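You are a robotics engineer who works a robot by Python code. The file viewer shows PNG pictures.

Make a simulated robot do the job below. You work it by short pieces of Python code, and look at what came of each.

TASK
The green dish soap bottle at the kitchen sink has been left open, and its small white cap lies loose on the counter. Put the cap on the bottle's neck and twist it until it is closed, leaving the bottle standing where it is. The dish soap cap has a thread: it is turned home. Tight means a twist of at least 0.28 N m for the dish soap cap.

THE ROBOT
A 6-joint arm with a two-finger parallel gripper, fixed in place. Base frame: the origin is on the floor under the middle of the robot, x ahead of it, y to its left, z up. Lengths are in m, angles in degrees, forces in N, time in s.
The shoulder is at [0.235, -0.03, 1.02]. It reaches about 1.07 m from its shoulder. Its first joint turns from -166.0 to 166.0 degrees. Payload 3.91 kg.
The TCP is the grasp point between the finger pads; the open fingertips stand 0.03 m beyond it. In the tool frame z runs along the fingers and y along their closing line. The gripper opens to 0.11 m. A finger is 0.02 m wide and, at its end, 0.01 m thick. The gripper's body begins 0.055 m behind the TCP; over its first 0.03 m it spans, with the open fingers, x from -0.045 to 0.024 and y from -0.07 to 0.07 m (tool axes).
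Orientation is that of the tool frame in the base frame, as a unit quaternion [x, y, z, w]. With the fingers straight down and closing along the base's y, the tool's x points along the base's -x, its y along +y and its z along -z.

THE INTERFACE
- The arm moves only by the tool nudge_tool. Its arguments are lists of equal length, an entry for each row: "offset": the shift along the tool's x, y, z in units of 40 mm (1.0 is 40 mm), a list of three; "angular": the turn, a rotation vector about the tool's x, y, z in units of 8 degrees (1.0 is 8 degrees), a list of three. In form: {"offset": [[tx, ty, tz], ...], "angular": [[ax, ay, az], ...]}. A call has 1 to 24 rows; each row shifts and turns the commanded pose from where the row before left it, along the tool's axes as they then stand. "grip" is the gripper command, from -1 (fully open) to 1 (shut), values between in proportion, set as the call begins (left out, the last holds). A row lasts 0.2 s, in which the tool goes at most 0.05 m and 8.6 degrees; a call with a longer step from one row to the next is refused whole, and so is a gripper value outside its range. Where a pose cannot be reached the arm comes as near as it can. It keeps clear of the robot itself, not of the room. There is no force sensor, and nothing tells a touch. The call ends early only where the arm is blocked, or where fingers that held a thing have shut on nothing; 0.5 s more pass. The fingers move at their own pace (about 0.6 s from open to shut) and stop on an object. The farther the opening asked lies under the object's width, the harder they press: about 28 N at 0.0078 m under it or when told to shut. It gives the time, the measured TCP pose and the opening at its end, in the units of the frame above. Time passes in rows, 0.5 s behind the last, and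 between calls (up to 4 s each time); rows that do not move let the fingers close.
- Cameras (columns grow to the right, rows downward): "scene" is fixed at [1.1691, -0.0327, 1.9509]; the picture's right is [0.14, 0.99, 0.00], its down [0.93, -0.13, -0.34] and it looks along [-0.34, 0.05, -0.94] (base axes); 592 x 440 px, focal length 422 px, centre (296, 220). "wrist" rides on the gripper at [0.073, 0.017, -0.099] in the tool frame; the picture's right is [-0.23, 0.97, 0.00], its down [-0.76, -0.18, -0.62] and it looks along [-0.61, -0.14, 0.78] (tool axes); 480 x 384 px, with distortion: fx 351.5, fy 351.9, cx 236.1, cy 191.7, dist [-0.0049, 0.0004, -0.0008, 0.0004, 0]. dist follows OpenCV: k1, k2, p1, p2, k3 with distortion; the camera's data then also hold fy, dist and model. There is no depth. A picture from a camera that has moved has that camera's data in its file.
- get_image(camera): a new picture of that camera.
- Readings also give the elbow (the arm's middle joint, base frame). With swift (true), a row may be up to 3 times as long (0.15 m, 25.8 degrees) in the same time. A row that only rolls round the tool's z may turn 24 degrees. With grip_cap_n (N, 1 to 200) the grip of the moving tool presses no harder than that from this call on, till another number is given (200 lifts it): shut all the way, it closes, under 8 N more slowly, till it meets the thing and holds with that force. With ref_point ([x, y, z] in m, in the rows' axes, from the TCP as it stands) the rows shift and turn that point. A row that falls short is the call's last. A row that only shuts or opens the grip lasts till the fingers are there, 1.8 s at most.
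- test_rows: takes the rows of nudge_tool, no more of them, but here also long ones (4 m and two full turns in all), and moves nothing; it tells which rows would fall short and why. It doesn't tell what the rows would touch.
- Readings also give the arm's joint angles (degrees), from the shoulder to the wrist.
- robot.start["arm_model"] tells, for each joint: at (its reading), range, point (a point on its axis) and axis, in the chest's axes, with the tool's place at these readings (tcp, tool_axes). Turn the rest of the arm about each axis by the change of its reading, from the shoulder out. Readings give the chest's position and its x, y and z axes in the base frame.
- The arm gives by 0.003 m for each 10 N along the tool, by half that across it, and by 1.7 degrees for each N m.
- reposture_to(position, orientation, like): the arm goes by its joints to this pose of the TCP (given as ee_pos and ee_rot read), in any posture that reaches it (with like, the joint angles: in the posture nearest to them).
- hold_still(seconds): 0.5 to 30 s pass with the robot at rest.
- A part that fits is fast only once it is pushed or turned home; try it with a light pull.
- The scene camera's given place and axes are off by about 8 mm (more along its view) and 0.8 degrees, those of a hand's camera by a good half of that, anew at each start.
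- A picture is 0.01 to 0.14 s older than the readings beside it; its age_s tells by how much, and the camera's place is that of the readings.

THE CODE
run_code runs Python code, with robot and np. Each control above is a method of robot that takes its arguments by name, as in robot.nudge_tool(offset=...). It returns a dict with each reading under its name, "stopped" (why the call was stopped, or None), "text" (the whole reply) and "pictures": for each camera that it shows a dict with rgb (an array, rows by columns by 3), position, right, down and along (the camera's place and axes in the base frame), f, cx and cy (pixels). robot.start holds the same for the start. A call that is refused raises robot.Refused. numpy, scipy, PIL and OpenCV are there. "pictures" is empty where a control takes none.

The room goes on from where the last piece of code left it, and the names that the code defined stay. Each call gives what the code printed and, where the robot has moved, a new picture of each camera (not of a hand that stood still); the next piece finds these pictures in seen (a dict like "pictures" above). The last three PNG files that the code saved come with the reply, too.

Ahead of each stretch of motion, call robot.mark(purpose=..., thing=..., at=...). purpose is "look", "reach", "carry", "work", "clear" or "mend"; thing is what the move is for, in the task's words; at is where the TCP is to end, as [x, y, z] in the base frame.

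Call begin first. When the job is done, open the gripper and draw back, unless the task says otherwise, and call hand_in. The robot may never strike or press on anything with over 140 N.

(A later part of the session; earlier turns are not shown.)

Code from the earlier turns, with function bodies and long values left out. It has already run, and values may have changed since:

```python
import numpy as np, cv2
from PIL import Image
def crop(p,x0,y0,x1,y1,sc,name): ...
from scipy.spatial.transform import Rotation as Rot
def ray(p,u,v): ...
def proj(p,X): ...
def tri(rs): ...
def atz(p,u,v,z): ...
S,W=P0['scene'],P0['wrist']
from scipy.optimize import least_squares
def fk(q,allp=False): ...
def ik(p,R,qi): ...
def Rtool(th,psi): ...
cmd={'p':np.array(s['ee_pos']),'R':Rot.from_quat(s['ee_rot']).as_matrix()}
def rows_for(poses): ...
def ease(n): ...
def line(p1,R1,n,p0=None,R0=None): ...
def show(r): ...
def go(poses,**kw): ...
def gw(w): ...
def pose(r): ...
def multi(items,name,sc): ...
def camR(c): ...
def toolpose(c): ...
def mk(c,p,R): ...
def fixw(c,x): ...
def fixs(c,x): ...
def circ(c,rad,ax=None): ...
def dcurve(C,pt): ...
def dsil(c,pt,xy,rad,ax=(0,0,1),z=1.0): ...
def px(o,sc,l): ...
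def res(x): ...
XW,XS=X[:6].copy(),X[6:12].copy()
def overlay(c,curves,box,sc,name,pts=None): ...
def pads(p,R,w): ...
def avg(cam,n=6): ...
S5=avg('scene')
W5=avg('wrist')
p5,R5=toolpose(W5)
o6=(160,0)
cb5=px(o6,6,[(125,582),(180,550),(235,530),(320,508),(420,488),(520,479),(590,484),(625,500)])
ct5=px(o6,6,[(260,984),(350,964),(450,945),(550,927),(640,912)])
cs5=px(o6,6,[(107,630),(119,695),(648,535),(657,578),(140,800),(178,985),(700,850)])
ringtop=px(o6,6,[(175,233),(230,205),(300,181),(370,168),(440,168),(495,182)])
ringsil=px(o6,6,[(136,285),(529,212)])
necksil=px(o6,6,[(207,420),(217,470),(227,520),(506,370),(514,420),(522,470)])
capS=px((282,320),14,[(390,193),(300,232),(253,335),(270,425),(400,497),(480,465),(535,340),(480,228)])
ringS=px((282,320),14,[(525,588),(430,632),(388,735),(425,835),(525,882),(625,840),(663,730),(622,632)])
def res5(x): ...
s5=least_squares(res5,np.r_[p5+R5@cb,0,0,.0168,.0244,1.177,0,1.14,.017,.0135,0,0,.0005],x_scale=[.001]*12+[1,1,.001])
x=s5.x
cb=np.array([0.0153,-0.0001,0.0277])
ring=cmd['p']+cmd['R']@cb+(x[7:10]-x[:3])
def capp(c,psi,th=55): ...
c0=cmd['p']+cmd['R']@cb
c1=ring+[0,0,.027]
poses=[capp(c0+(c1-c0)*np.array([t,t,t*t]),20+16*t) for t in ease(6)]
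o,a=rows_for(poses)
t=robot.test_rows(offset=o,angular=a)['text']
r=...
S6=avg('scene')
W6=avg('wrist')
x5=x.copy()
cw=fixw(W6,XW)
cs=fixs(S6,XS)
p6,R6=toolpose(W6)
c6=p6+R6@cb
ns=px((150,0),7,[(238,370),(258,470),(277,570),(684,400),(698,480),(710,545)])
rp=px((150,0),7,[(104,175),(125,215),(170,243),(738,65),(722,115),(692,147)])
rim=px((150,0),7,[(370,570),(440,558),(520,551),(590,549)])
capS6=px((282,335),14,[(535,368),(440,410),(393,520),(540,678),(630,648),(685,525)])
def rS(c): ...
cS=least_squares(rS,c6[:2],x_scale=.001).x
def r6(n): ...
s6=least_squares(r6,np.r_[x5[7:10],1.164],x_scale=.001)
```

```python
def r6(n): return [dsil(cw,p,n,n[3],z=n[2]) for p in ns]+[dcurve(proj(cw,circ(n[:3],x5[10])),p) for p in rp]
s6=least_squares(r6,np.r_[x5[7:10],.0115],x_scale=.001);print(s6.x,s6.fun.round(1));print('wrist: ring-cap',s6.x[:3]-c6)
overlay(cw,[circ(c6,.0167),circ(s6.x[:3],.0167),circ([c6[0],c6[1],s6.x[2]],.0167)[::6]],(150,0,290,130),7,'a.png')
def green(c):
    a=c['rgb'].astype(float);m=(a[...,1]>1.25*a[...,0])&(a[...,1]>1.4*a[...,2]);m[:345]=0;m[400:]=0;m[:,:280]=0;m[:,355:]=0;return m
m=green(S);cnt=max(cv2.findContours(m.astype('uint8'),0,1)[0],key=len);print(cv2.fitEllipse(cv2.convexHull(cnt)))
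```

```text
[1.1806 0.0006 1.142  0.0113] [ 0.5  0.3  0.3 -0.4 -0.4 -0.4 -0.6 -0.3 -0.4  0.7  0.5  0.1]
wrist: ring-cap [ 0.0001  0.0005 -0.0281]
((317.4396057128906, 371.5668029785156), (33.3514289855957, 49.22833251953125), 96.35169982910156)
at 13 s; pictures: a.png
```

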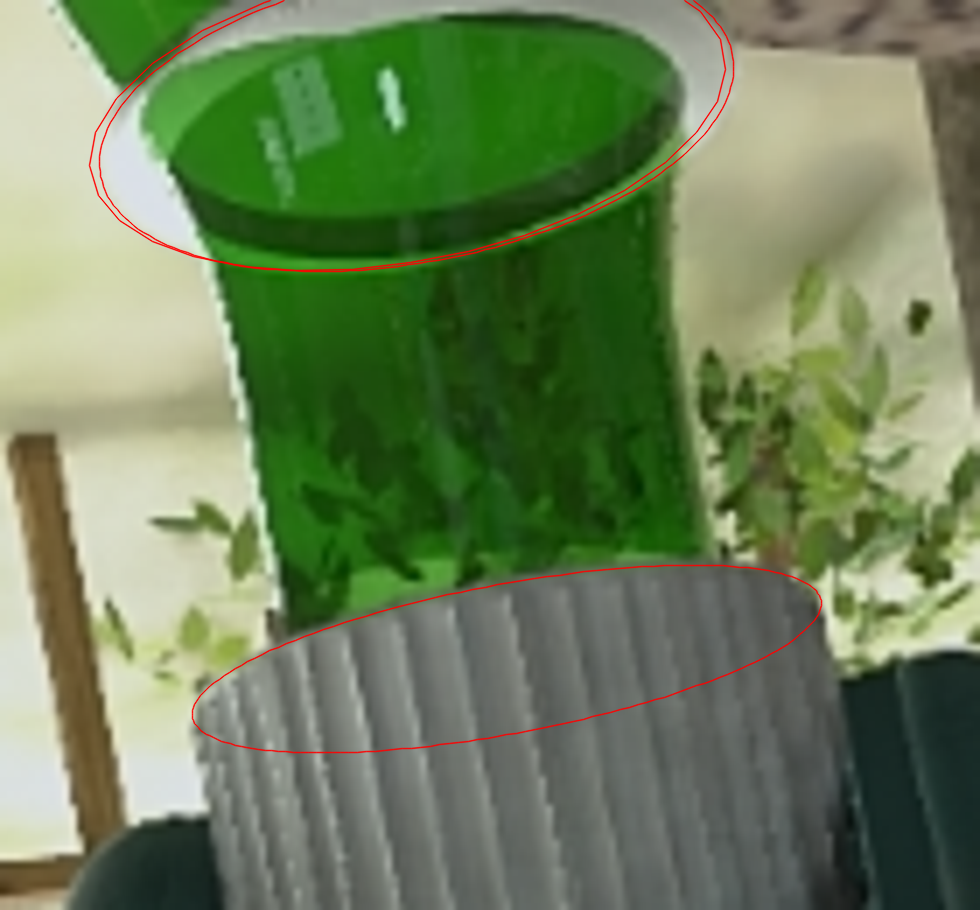

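```python
c0=cmd['p']+cmd['R']@cb
ring=c0+[.0005,.0007,-.0281];print(ring)
c1=ring+[0,0,.007]
poses=[capp(c0+(c1-c0)*np.array([min(1,t*6),min(1,t*6),t]),36+3*t) for t in ease(8)]
print(ik(*poses[-1],r['joint angles']))
o,a=rows_for(poses);t=robot.test_rows(offset=o,angular=a)['text'];print(t)
if 'every row' in t: r=go(poses)
def look():
    global Sx,Wx
    Sx=avg('scene',4);Wx=avg('wrist',4)
    crop(Wx,140,0,310,185,5,'a.png');crop(Sx,282,335,352,405,12,'b.png');HIST.append((dict(cmd),Sx,Wx))
HIST=[];look()
```

```text
[1.1823 0.0008 1.1432]
(array([  5.9083,  57.7345,   0.    ,  26.7895,  42.7182,  58.4923,
       -55.5166]), np.float64(9.735627332859428e-12))
every row is in reach
t 14.9 stopped None pos [1.1709, -0.0077, 1.1768] err mm [-0.5  0.1 -1.8] rot err [-0.08  0.21 -0.3 ] w 0.0325 q [5.9, 57.2, 0.0, 28.0, 42.6, 58.0, -55.7]
at 15 s; pictures: scene, wrist, a.png, b.png
```

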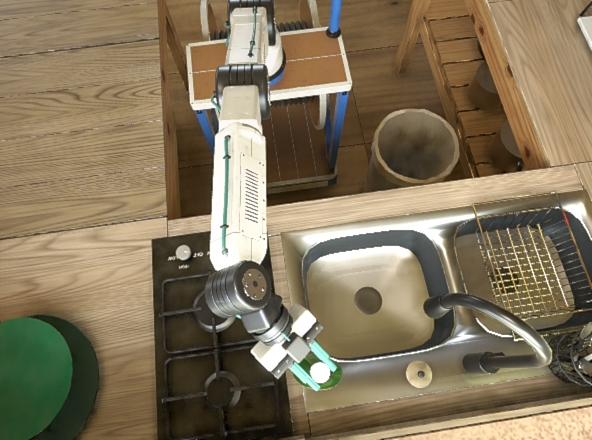

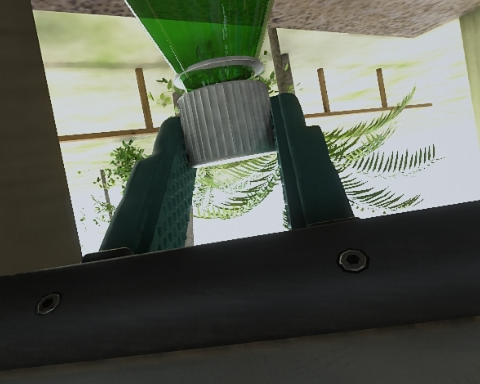

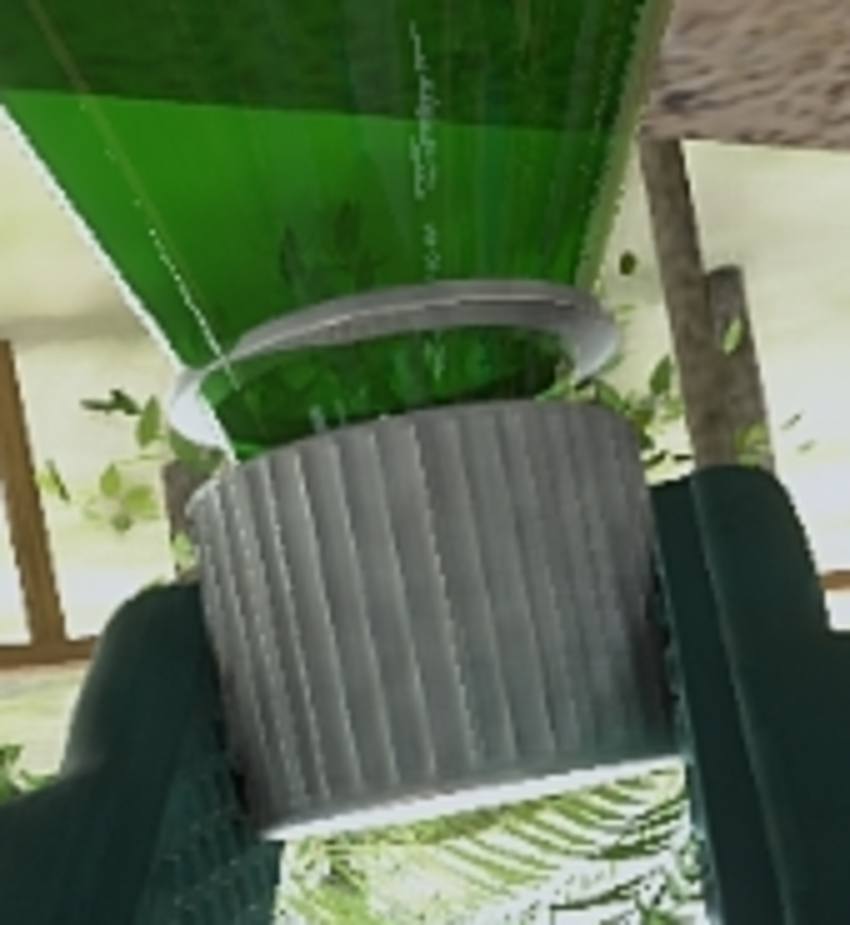

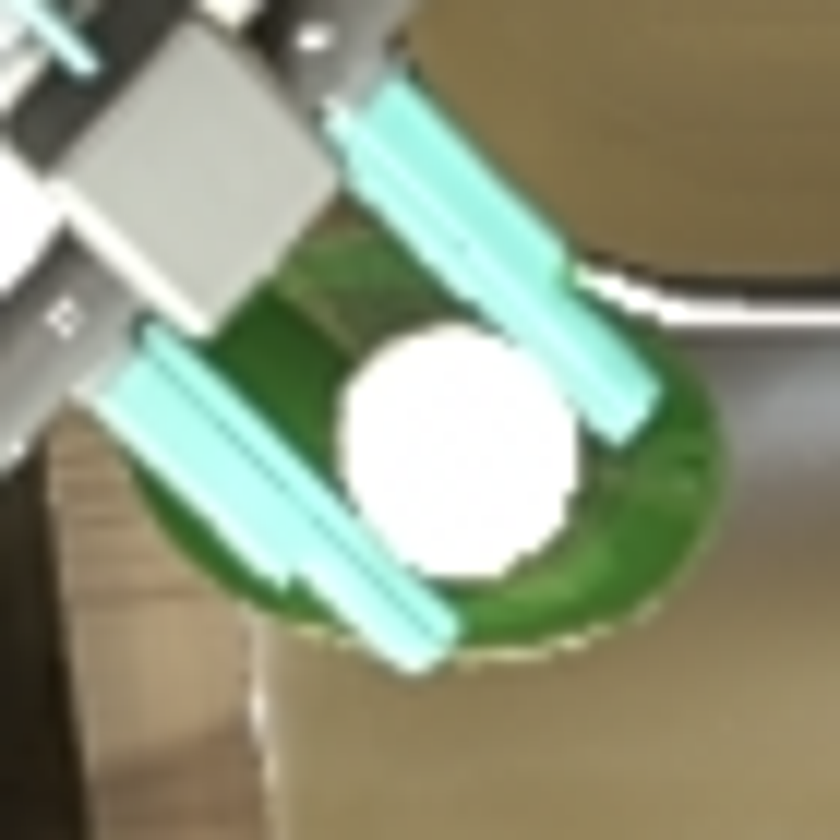

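```python
R55=Rtool(55,0)
def rect(c,sc=14):
    # upright view in the plane through the cap's front, in the hand's frame; mm grid
    cw=fixw(c,XW);p,R=toolpose(c);up=R@R55.T@[0,0,1];c0=p+R@cb
    d=c0-cw['position'];d-=up*(d@up);d/=np.linalg.norm(d);rt=np.cross(d,up)
    u,v=np.meshgrid(np.arange(-22*sc,22*sc)/sc,np.arange(28*sc,-16*sc,-1)/sc)
    P=c0-d*.0167+(u.reshape(-1,1)*rt+v.reshape(-1,1)*up)/1000
    uv=(proj(cw,P)-.5).reshape(*u.shape,2).astype('float32')
    im=cv2.remap(c['rgb'],uv[...,0],uv[...,1],cv2.INTER_CUBIC)
    for k in range(-10,3): cv2.line(im,(22*sc-(10 if k%5==0 else 4),(28-k)*sc),(22*sc,(28-k)*sc),(255,0,0),1)
    return im
def look(prev=True):
    global Sx,Wx
    Sx=avg('scene',4);Wx=avg('wrist',4);HIST.append((dict(cmd),Sx,Wx))
    Image.fromarray(np.hstack([rect(HIST[-2][2]),rect(Wx)])).save('a.png')
    multi([(S,(285,340,350,405)),(Sx,(285,340,350,405))],'b.png',10)
c0=cmd['p']+cmd['R']@cb;c1=ring+[0,0,.003]
r=go([capp(c0+(c1-c0)*t,39+t) for t in ease(3)]);look()
```

```text
t 15.7 stopped None pos [1.1683, -0.0108, 1.1764] err mm [-3.3 -2.8  1.8] rot err [ 0.12 -0.1  -0.13] w 0.0325 q [6.2, 57.9, 0.0, 26.9, 43.5, 59.1, -56.8]
at 16 s; pictures: scene, wrist, a.png, b.png
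```

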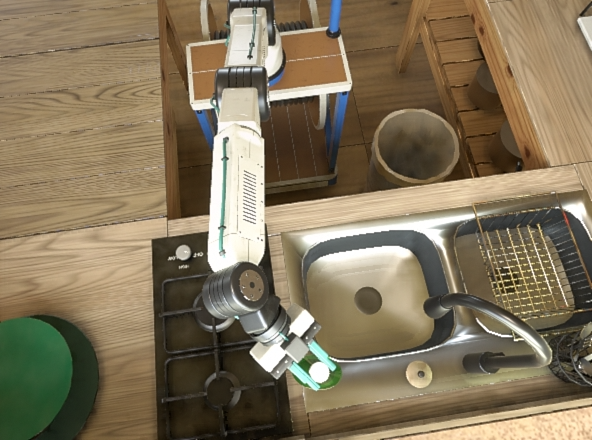

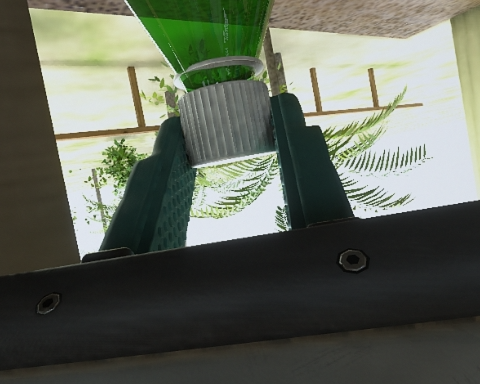

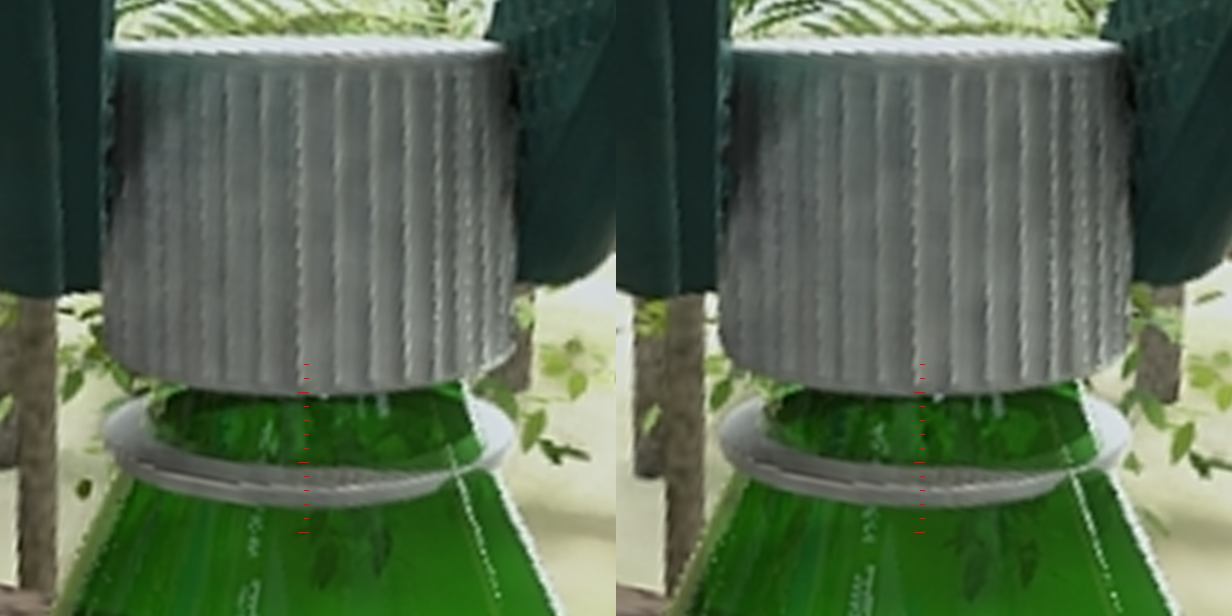

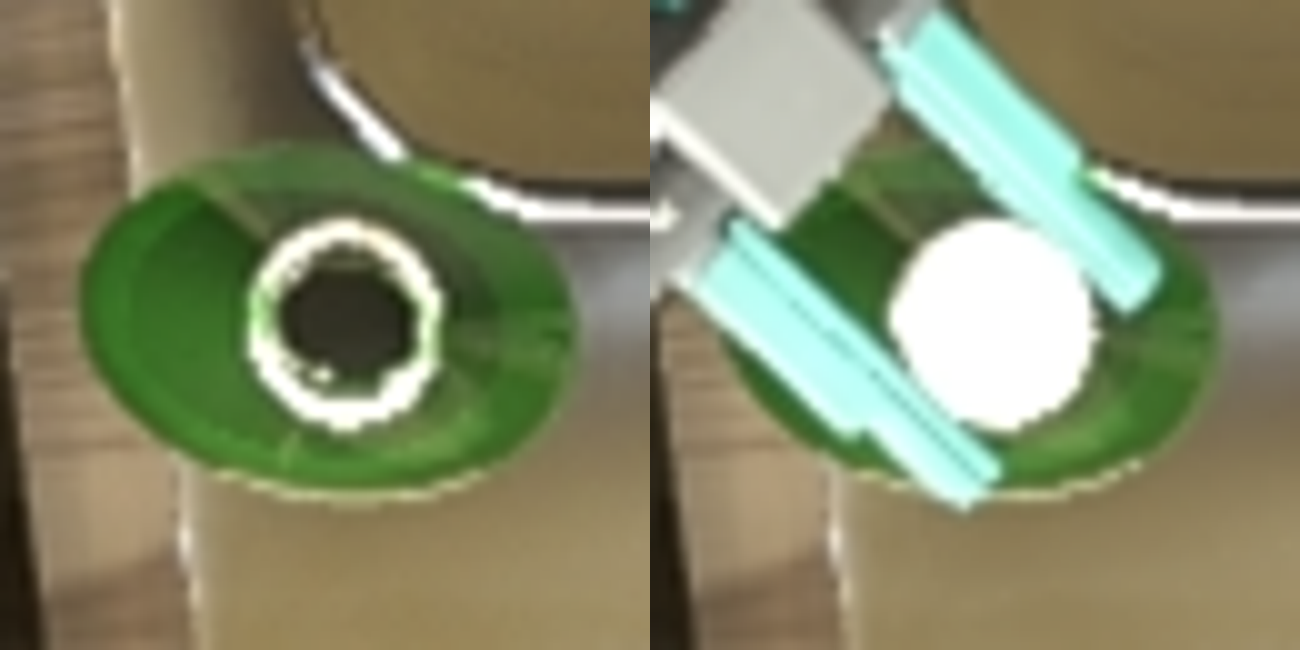

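```python
def onneck(psi,dz,fw=0.):
    h=np.array([np.cos(np.radians(psi)),np.sin(np.radians(psi)),0])
    return capp(ring+[0,0,dz]+h*fw,psi)
poses=[onneck(40-77*t,.003+.002*min(1,t*8),.0005) for t in ease(14)]
print(ik(*poses[-1],[-10,58,0,25,-44,60,57]))
o,a=rows_for(poses);t=robot.test_rows(offset=o,angular=a)['text'];print(t)
if 'every row' in t:
    robot.mark(purpose='work',thing='dish soap cap',at=poses[-1][0].tolist())
    r=go(poses);look()
```

```text
(array([ -9.915 ,  59.9506,   0.    ,  22.802 , -43.0779,  61.1535,
        55.8123]), np.float64(4.280204101855519e-10))
every row is in reach
t 18.9 stopped None pos [1.1698, 0.0093, 1.1769] err mm [-1.8  0.3  0.3] rot err [ 0.1  -0.11  0.41] w 0.0325 q [-9.9, 58.9, 0.0, 24.8, -43.2, 60.0, 56.5]
at 19 s; pictures: scene, wrist, a.png, b.png
```

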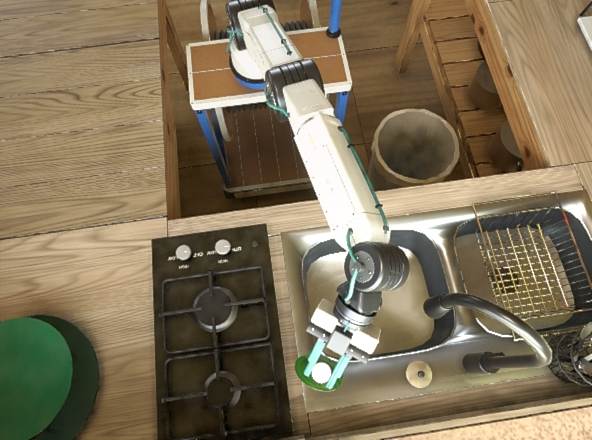

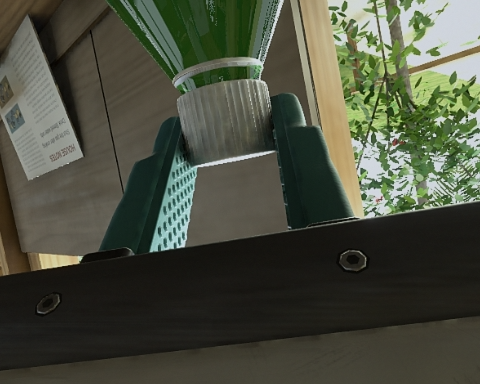

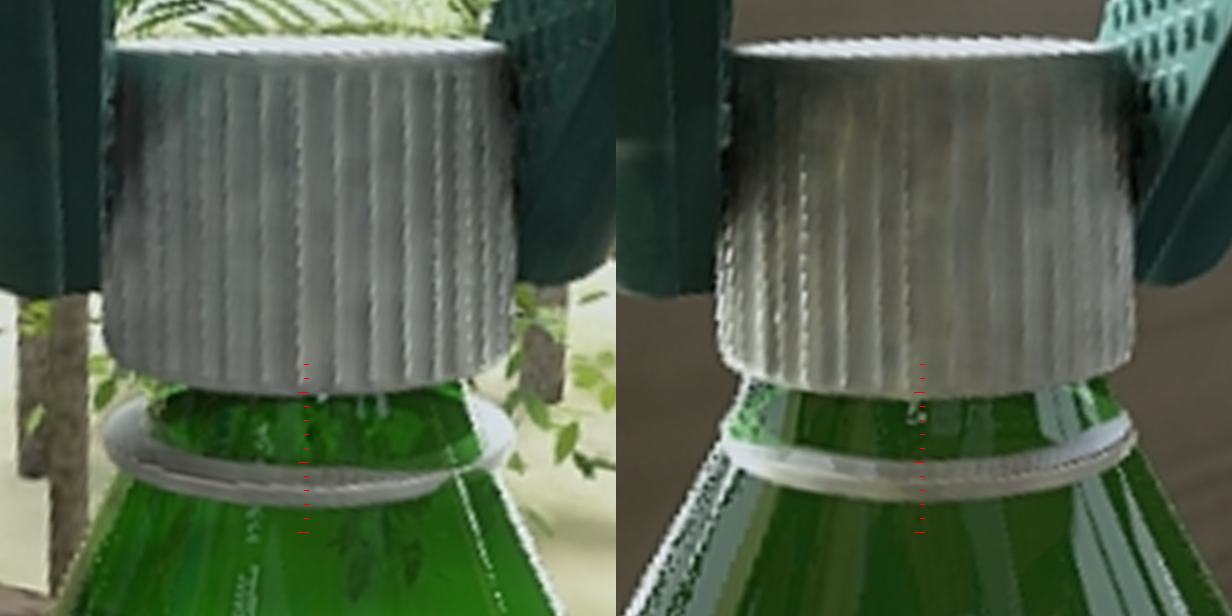

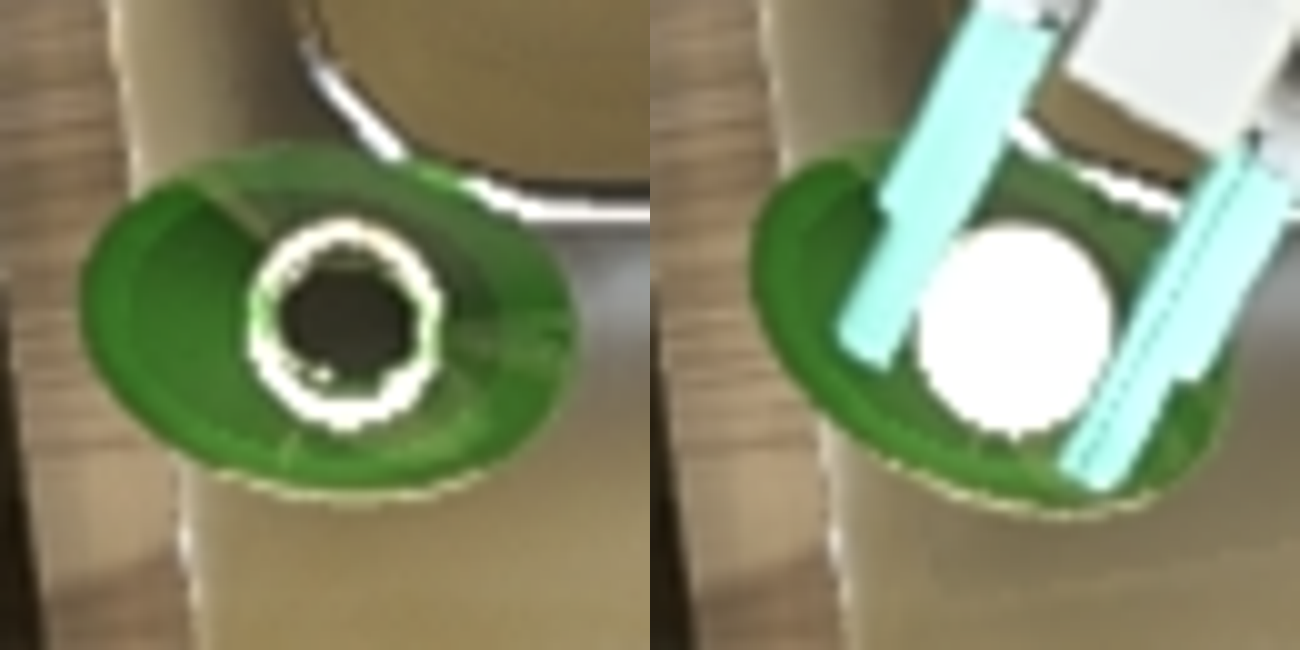

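```python
from scipy.ndimage import map_coordinates
CS=fixs(S,XS)
def samp(c,P):
    uv=proj(CS,P.reshape(-1,3))+x5[12:14]-.5
    return np.stack([map_coordinates(c['rgb'][...,k].astype(float),[uv[:,1],uv[:,0]],order=1) for k in range(3)],-1).reshape(*P.shape[:-1],3)
def polar(c,cen,z,rs,n=120):
    A=np.linspace(0,2*np.pi,n,endpoint=False)
    P=np.stack([cen[0]+np.outer(np.cos(A),rs),cen[1]+np.outer(np.sin(A),rs),np.full((n,len(rs)),z)],-1);return A,P,samp(c,P)
def capcen(c,z=1.171):
    cen=np.array([1.1805,.0005])
    for it in range(2):
        rs=np.arange(.011,.024,.0001);A,P,I=polar(c,cen,z,rs);E=[]
        for i in range(len(A)):
            out=I[i,np.searchsorted(rs,.0205)]
            if out[2]>140: continue
            j=np.argmax(I[i,:,0]<(255+out[0])/2);E.append(P[i,j,:2])
        E=np.array(E);cen=least_squares(lambda v:(np.linalg.norm(E-v,axis=1)-.0172)*1000,cen,loss='soft_l1',f_scale=.3,x_scale=.001).x
    return cen
def bottle(c,ab=None):
    rs=np.arange(.065,.022,-.0002);A,P,I=polar(c,(1.1805,.0005),1.06,rs,180)
    gness=(I[...,1]-np.maximum(I[...,0],I[...,2]))/(I[...,1]+1);E=[]
    for i in range(len(A)):
        j=np.argmax((gness[i]>.16)&(I[i,:,2]<90))
        if j>0 and I[i,max(0,j-12):j+12,2].max()<125:E.append(P[i,j,:2])
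    E=np.array(E)
    def f(v):
        a,b=ab if ab is not None else v[3:5]
        d=E-v[:2];c_,s_=np.cos(v[2]),np.sin(v[2]);u=d@[c_,s_];w=d@[-s_,c_]
        return (np.hypot(u/b,w/a)-1)*35
    best=min((least_squares(f,[1.18,0,a0]+([] if ab is not None else [.048,.03]),loss='cauchy',f_scale=.4,x_scale='jac') for a0 in(-.2,-.8,-1.4,.4)),key=lambda z:z.cost)
    return best.x
b0=bottle(S5);AB=b0[3:5];print(b0,np.degrees(b0[2]))
def state(c):
    b=bottle(c,AB);print('cap mm',((capcen(c)-x5[7:9])*1000).round(1),'body mm',((b[:2]-b0[:2])*1000).round(1),'bottle turn',round(np.degrees(b[2]-b0[2]),1))
for c in [S,S6]+[h_[1] for h_ in HIST]: state(c)
```

```text
[ 1.1799  0.0003 -0.236   0.0494  0.031 ] -13.520777662562175
cap mm [ 0.2 -0.1] body mm [-0.1  0.1] bottle turn 0.1
cap mm [-0.5  0.1] body mm [ 0.1 -0. ] bottle turn 0.3
cap mm [-0.2 -0.5] body mm [-0.2 -1. ] bottle turn 0.0
cap mm [-0.7 -1.8] body mm [-0.3 -1.7] bottle turn 1.1
cap mm [0.6 1.7] body mm [0.4 2.2] bottle turn -14.8
at 19 s; pictures: none, as the robot has not moved
```

```python
EE=np.array([-.0016,.0005,0]);CC=np.array([.0013,.0002,0])
def at(psi,dz,xy=(0,0),press=0.,k=.42):
    # xy: wanted cap centre in mm from the neck's first place; dz: cap gap in m; press: overtravel in m
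    Rz=Rot.from_euler('z',psi,degrees=True).as_matrix()
    return capp(ring+np.array([xy[0],xy[1],0])/1000-CC-Rz@EE+Rz@[k*press,0,0]+[0,0,dz-press],psi)
poses=[(cmd['p'],cmd['R'])]+[at(-37+73*t,.0057,(.5,2.0)) for t in ease(11)]
o,a=rows_for(poses);t=robot.test_rows(offset=o,angular=a)['text'];print(t,np.linalg.norm(a,axis=1).max())
if 'every row' in t:
    robot.mark(purpose='reach',thing='dish soap cap',at=poses[-1][0].tolist())
    r=go(poses,grip=gw(.05));look();state(Sx)
```

```text
every row is in reach 0.9707446808510647
t 22.2 stopped None pos [1.1713, -0.0058, 1.1765] err mm [-0.5 -0.9 -0.8] rot err [-0.12 -0.    0.04] w 0.0504 q [5.3, 55.1, 0.0, 32.2, 41.9, 54.0, -54.5]
cap mm [-1.6  2.6] body mm [-1.6  2.5] bottle turn -16.5
at 22 s; pictures: scene, wrist, a.png, b.png
```

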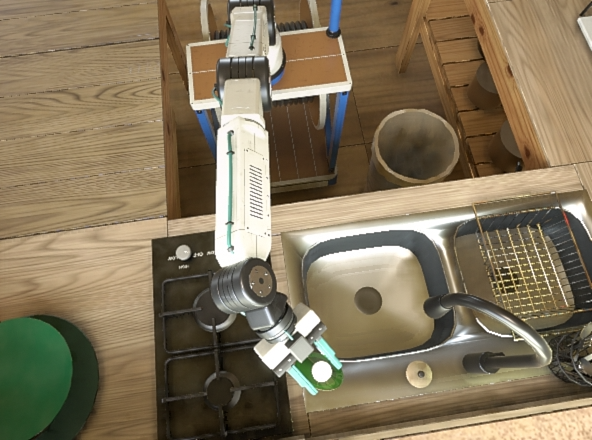

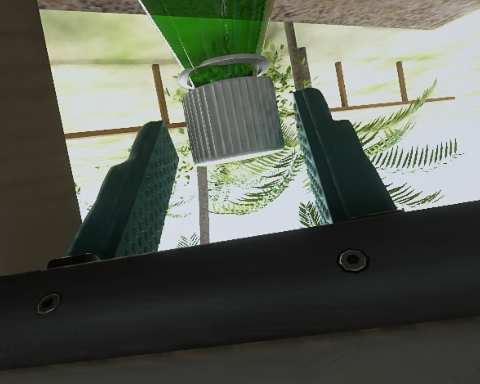

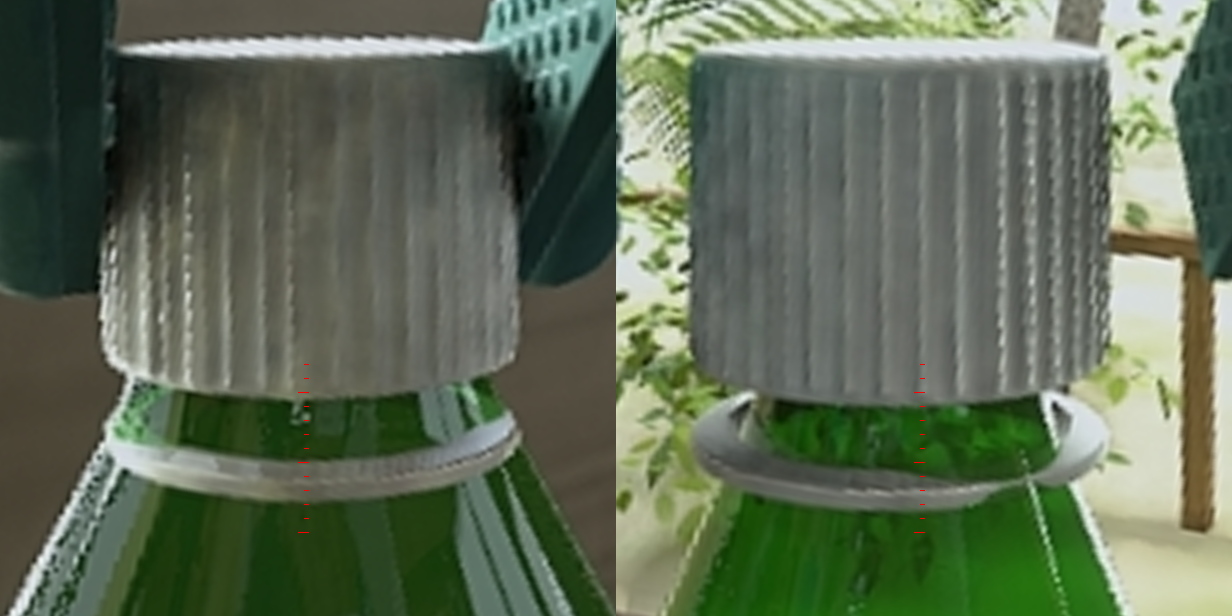

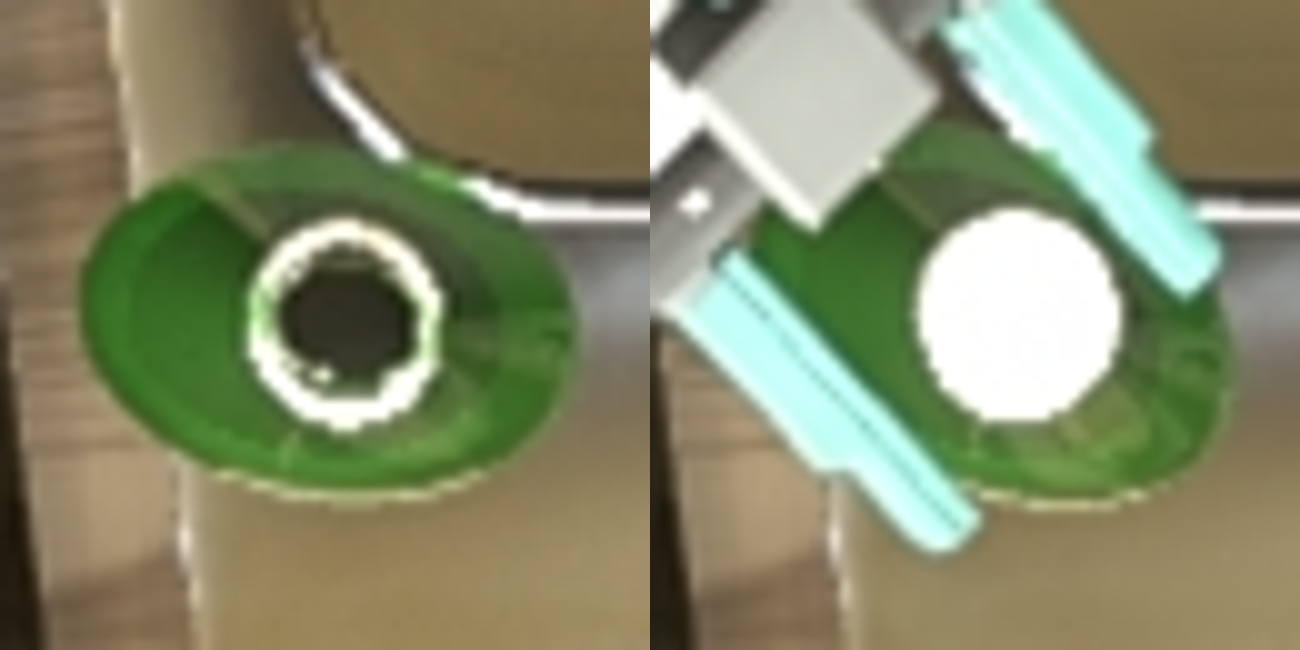

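```python
def bgrot(A,B,mask=None):
    a=cv2.cvtColor(A['rgb'],cv2.COLOR_RGB2GRAY);b=cv2.cvtColor(B['rgb'],cv2.COLOR_RGB2GRAY)
    m=np.zeros_like(a)
    if mask is None: m[30:195,365:475]=255;m[30:150,55:120]=255
    else:
        for x0,y0,x1,y1 in mask:m[y0:y1,x0:x1]=255
    p0=cv2.goodFeaturesToTrack(a,200,.02,4,mask=m);p1,st,_=cv2.calcOpticalFlowPyrLK(a,b,p0,None,winSize=(15,15),maxLevel=3)
    p0,p1=p0[st[:,0]==1,0],p1[st[:,0]==1,0];cA=fixw(A,XW)
    d0=np.array([ray(cA,*p)[1] for p in p0]);d1=np.array([ray(cA,*p)[1] for p in p1])
    z=least_squares(lambda v:((Rot.from_rotvec(v).apply(d1)-d0)*351).ravel(),np.zeros(3),loss='soft_l1',f_scale=.2)
    return np.degrees(z.x),len(p0),np.median(abs(z.fun))
rv,n,e=bgrot(HIST[0][2],HIST[1][2]);print('turn in heading frame (cmd: 0,0,1)',Rot.from_euler('z',-39.5,degrees=True).apply(rv),n,e)
for th in (60,62,65):
    for psi in (42,38,34,2,-30,-34,-38):
        q,e=ik(ring+[-.0017,.003,.020]-CC,Rtool(th,psi),[0,55,0,30,np.sign(psi)*45,60,-np.sign(psi)*60]);print(th,psi,q.round(0),round(e,3))
```

```text
turn in heading frame (cmd: 0,0,1) [-0.0533 -0.3518  1.1271] 135 0.10161080638772879
60 42 [  6.  58.   0.  30.  51.  56. -64.] 0.0
60 38 [  5.  55.   0.  36.  50.  50. -63.] 0.0
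60 34 [  5.  53.   0.  40.  49.  46. -61.] 0.0
60 2 [-2. 46.  0. 53. -0. 21.  0.] 0.0
60 -30 [ -9.  53.   0.  40. -49.  46.  61.] 0.0
60 -34 [ -9.  55.   0.  35. -50.  51.  63.] 0.0
60 -38 [-10.  59.   0.  29. -51.  56.  64.] 0.0
62 42 [  6.  57.   0.  33.  54.  54. -67.] 0.0
62 38 [  6.  54.   0.  38.  54.  49. -66.] 0.0
62 34 [  5.  52.   0.  42.  53.  44. -65.] 0.0
62 2 [-2. 45.  0. 55. -0. 18.  0.] 0.0
62 -30 [ -9.  52.   0.  42. -53.  44.  65.] 0.0
62 -34 [-10.  54.   0.  38. -54.  49.  66.] 0.0
62 -38 [-10.  57.   0.  32. -54.  54.  67.] 0.0
65 42 [  6.  56.   0.  36.  60.  52. -72.] 0.0
65 38 [  6.  53.   0.  41.  60.  47. -71.] 0.0
65 34 [  5.  51.   0.  45.  59.  42. -70.] 0.0
65 2 [-2. 44.  0. 58. -0. 13.  0.] 0.0
65 -30 [ -9.  51.   0.  45. -59.  42.  70.] 0.0
65 -34 [-10.  53.   0.  41. -60.  47.  71.] 0.0
65 -38 [-11.  56.   0.  36. -60.  52.  72.] 0.0
at 22 s; pictures: none, as the robot has not moved
```

```python
def at(psi,gap,xy,press=0.,k=.35,th=60,lat=.0002):
    Rz=Rot.from_euler('z',psi,degrees=True).as_matrix()
    return (ring+np.array([xy[0],xy[1],0])/1000-CC+Rz@[k*press,-lat,0]+[0,0,gap+.016-press],Rtool(th,psi))
R55=Rtool(60,0);cb=R55.T@[.0016,0,-.016]
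xy=np.array([-1.6,2.6]);gap=.0058
pe,Re=at(41,gap,xy)
robot.mark(purpose='reach',thing='dish soap cap',at=pe.tolist())
r=go(line(pe,Re,3));look();state(Sx)
r=go([(pe,Re)],grip=1);look();state(Sx)
```

```text
t 23.6 stopped None pos [1.1794, 0.0026, 1.1625] err mm [-0.1 -0.5 -2.5] rot err [-0.03 -0.03 -0.22] w 0.0504 q [5.8, 57.3, 0.0, 31.6, 51.0, 54.2, -63.9]
cap mm [-1.5  2.6] body mm [-1.5  2.5] bottle turn -15.6
t 25.1 stopped None pos [1.1794, 0.0025, 1.1622] err mm [-0.1 -0.6 -2.8] rot err [ 0.03  0.1  -0.15] w 0.0327 q [5.9, 57.4, 0.0, 31.5, 51.0, 54.3, -63.7]
cap mm [-1.7  2.9] body mm [-14.6  22.1] bottle turn -69.3
at 25 s; pictures: scene, wrist, a.png, b.png
```

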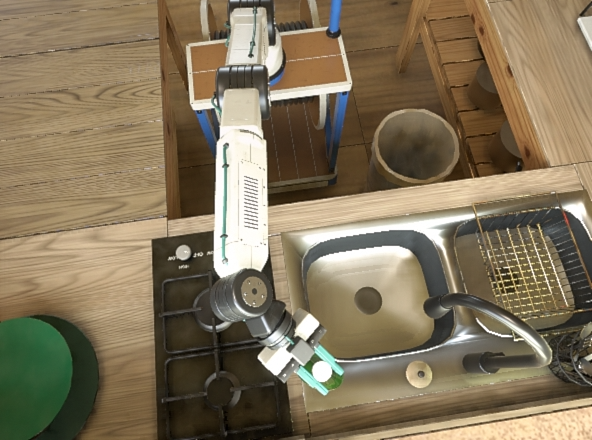

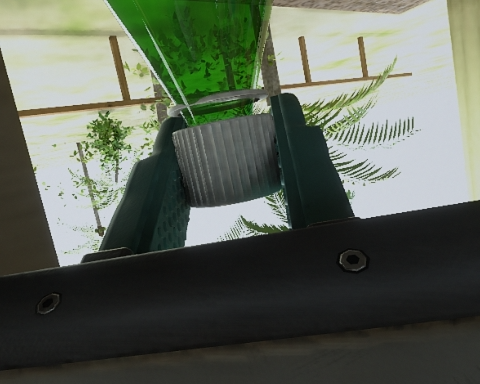

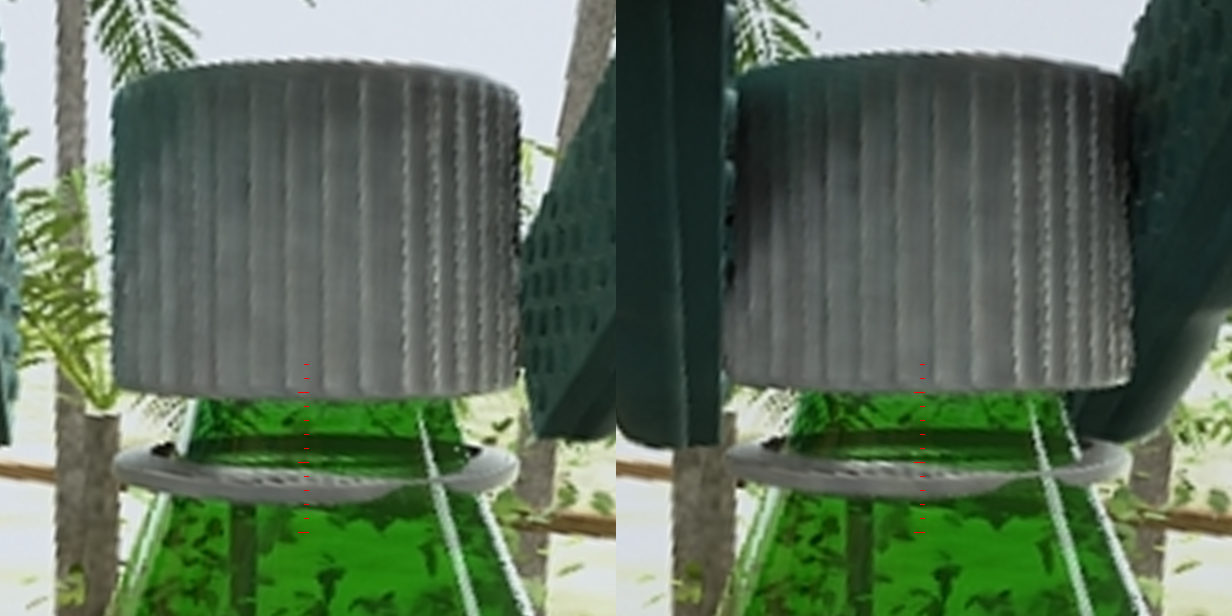

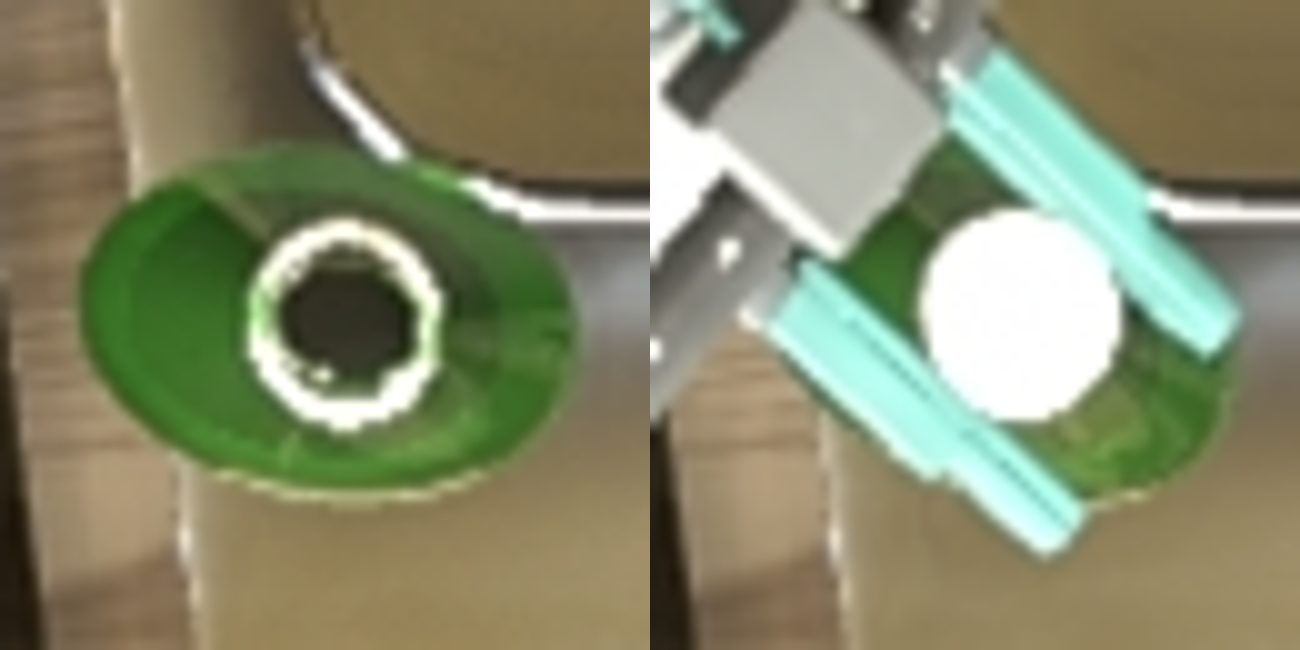

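```python
def bottle2(c,cen):
    rs=np.arange(.06,.024,-.0002);A,P,I=polar(c,cen,1.06,rs,180)
    gness=(I[...,1]-np.maximum(I[...,0],I[...,2]))/(I[...,1]+1);E=[]
    for i in range(len(A)):
        j=np.argmax((gness[i]>.16)&(I[i,:,2]<90))
        if j>0 and I[i,max(0,j-12):j+12,2].max()<125:E.append(P[i,j,:2])
    E=np.array(E)
    def f(v):
        d=E-v[:2];c_,s_=np.cos(v[2]),np.sin(v[2]);e=(np.hypot(d@[c_,s_]/AB[1],d@[-s_,c_]/AB[0])-1)*35
        return np.r_[np.sign(e)*np.sqrt(np.log1p((e/.4)**2)),(v[:2]-cen)/.001]
    return min((least_squares(f,[*cen,a0],x_scale=[.001,.001,.02]) for a0 in np.arange(-1.6,1.6,.2)),key=lambda z:z.cost).x
def state(c):
    cen=capcen(c);b=bottle2(c,cen);o=((cen-x5[7:9])*1000,np.degrees(b[2]-b0[2]))
    print('cap mm',o[0].round(1),'body mm',((b[:2]-b0[:2])*1000).round(1),'bottle turn',round(o[1],1));return o
state(Sx)
poses=[at(41,gap,xy,.005*t) for t in (.4,.8,1)]+[at(41-39*t,gap-.0003*t,xy,.005) for t in ease(10)]
robot.mark(purpose='work',thing='dish soap cap',at=poses[-1][0].tolist())
r=go(poses);gap-=.0003;look();state(Sx)
```

```text
cap mm [-1.7  2.9] body mm [-2.3  3. ] bottle turn -18.2
t 28.0 stopped None pos [1.1805, 0.0041, 1.1634] err mm [-0.6  1.   3.7] rot err [ 0.08 -0.16  0.16] w 0.0327 q [-2.0, 45.6, 0.0, 53.3, 0.4, 21.0, -0.3]
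cap mm [-1.1  3.7] body mm [-1.   3.5] bottle turn -15.0
at 28 s; pictures: scene, wrist, a.png, b.png
```

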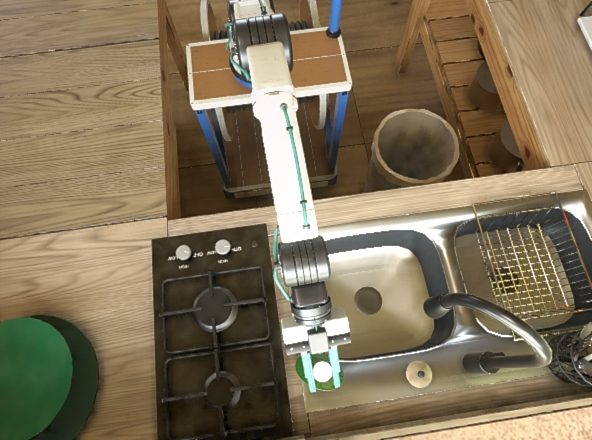

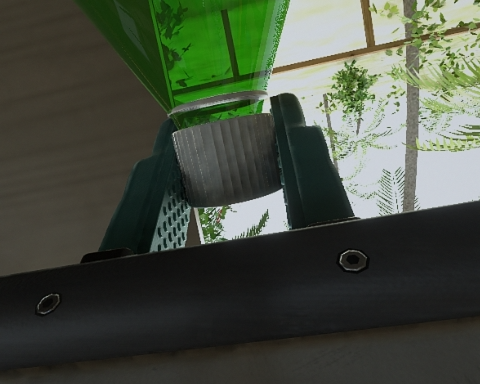

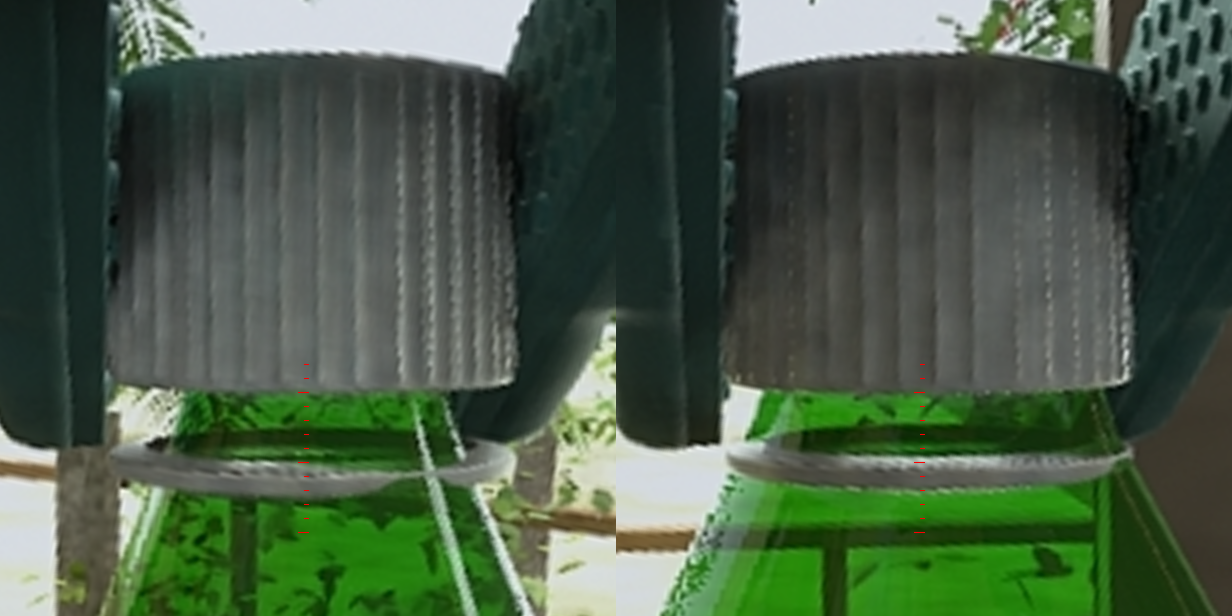

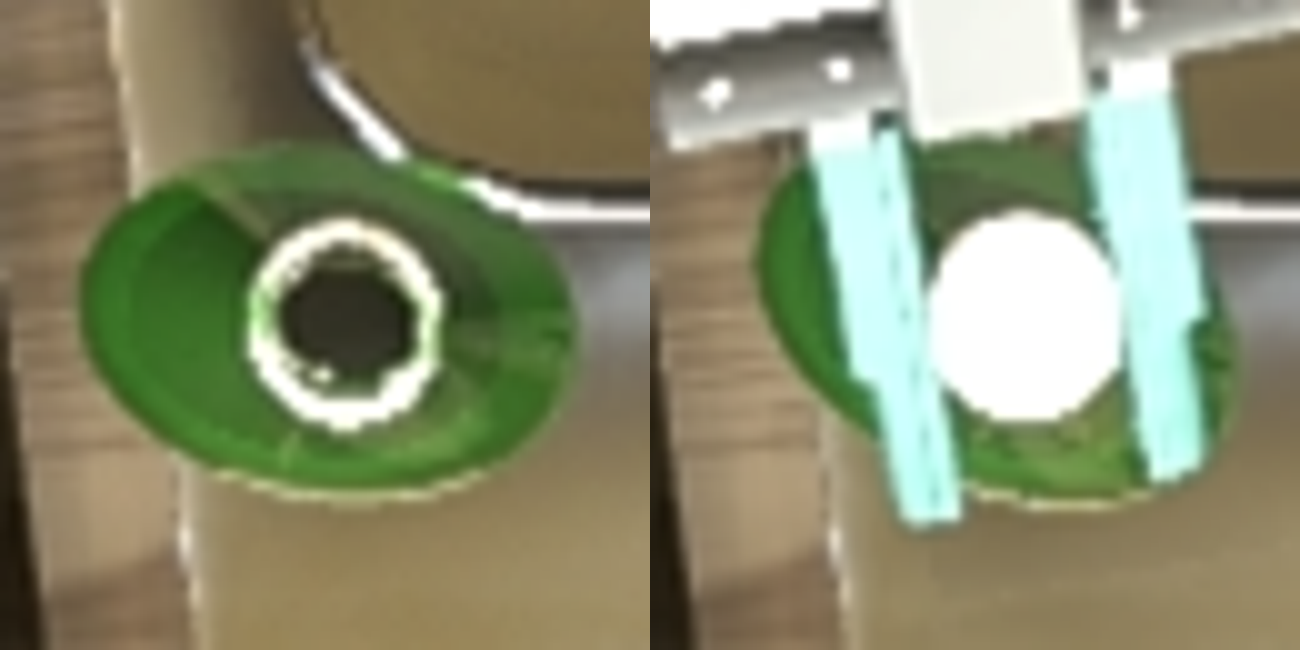

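```python
xy2=xy+[-.3,-.6]
poses=[at(2-38*t,gap-.0004*t,xy+(xy2-xy)*min(1,3*t),.005) for t in ease(10)]
robot.mark(purpose='work',thing='dish soap cap',at=poses[-1][0].tolist())
r=go(poses);gap-=.0004;xy=xy2;look();st=state(Sx)
```

```text
t 30.5 stopped None pos [1.1796, 0.0022, 1.1628] err mm [-0.8  0.8  3.5] rot err [ 0.3  -0.29  0.16] w 0.0327 q [-9.7, 56.3, 0.0, 33.8, -51.0, 52.4, 64.3]
cap mm [-1.8  2. ] body mm [-1.4  2.5] bottle turn -16.7
at 30 s; pictures: scene, wrist, a.png, b.png
```

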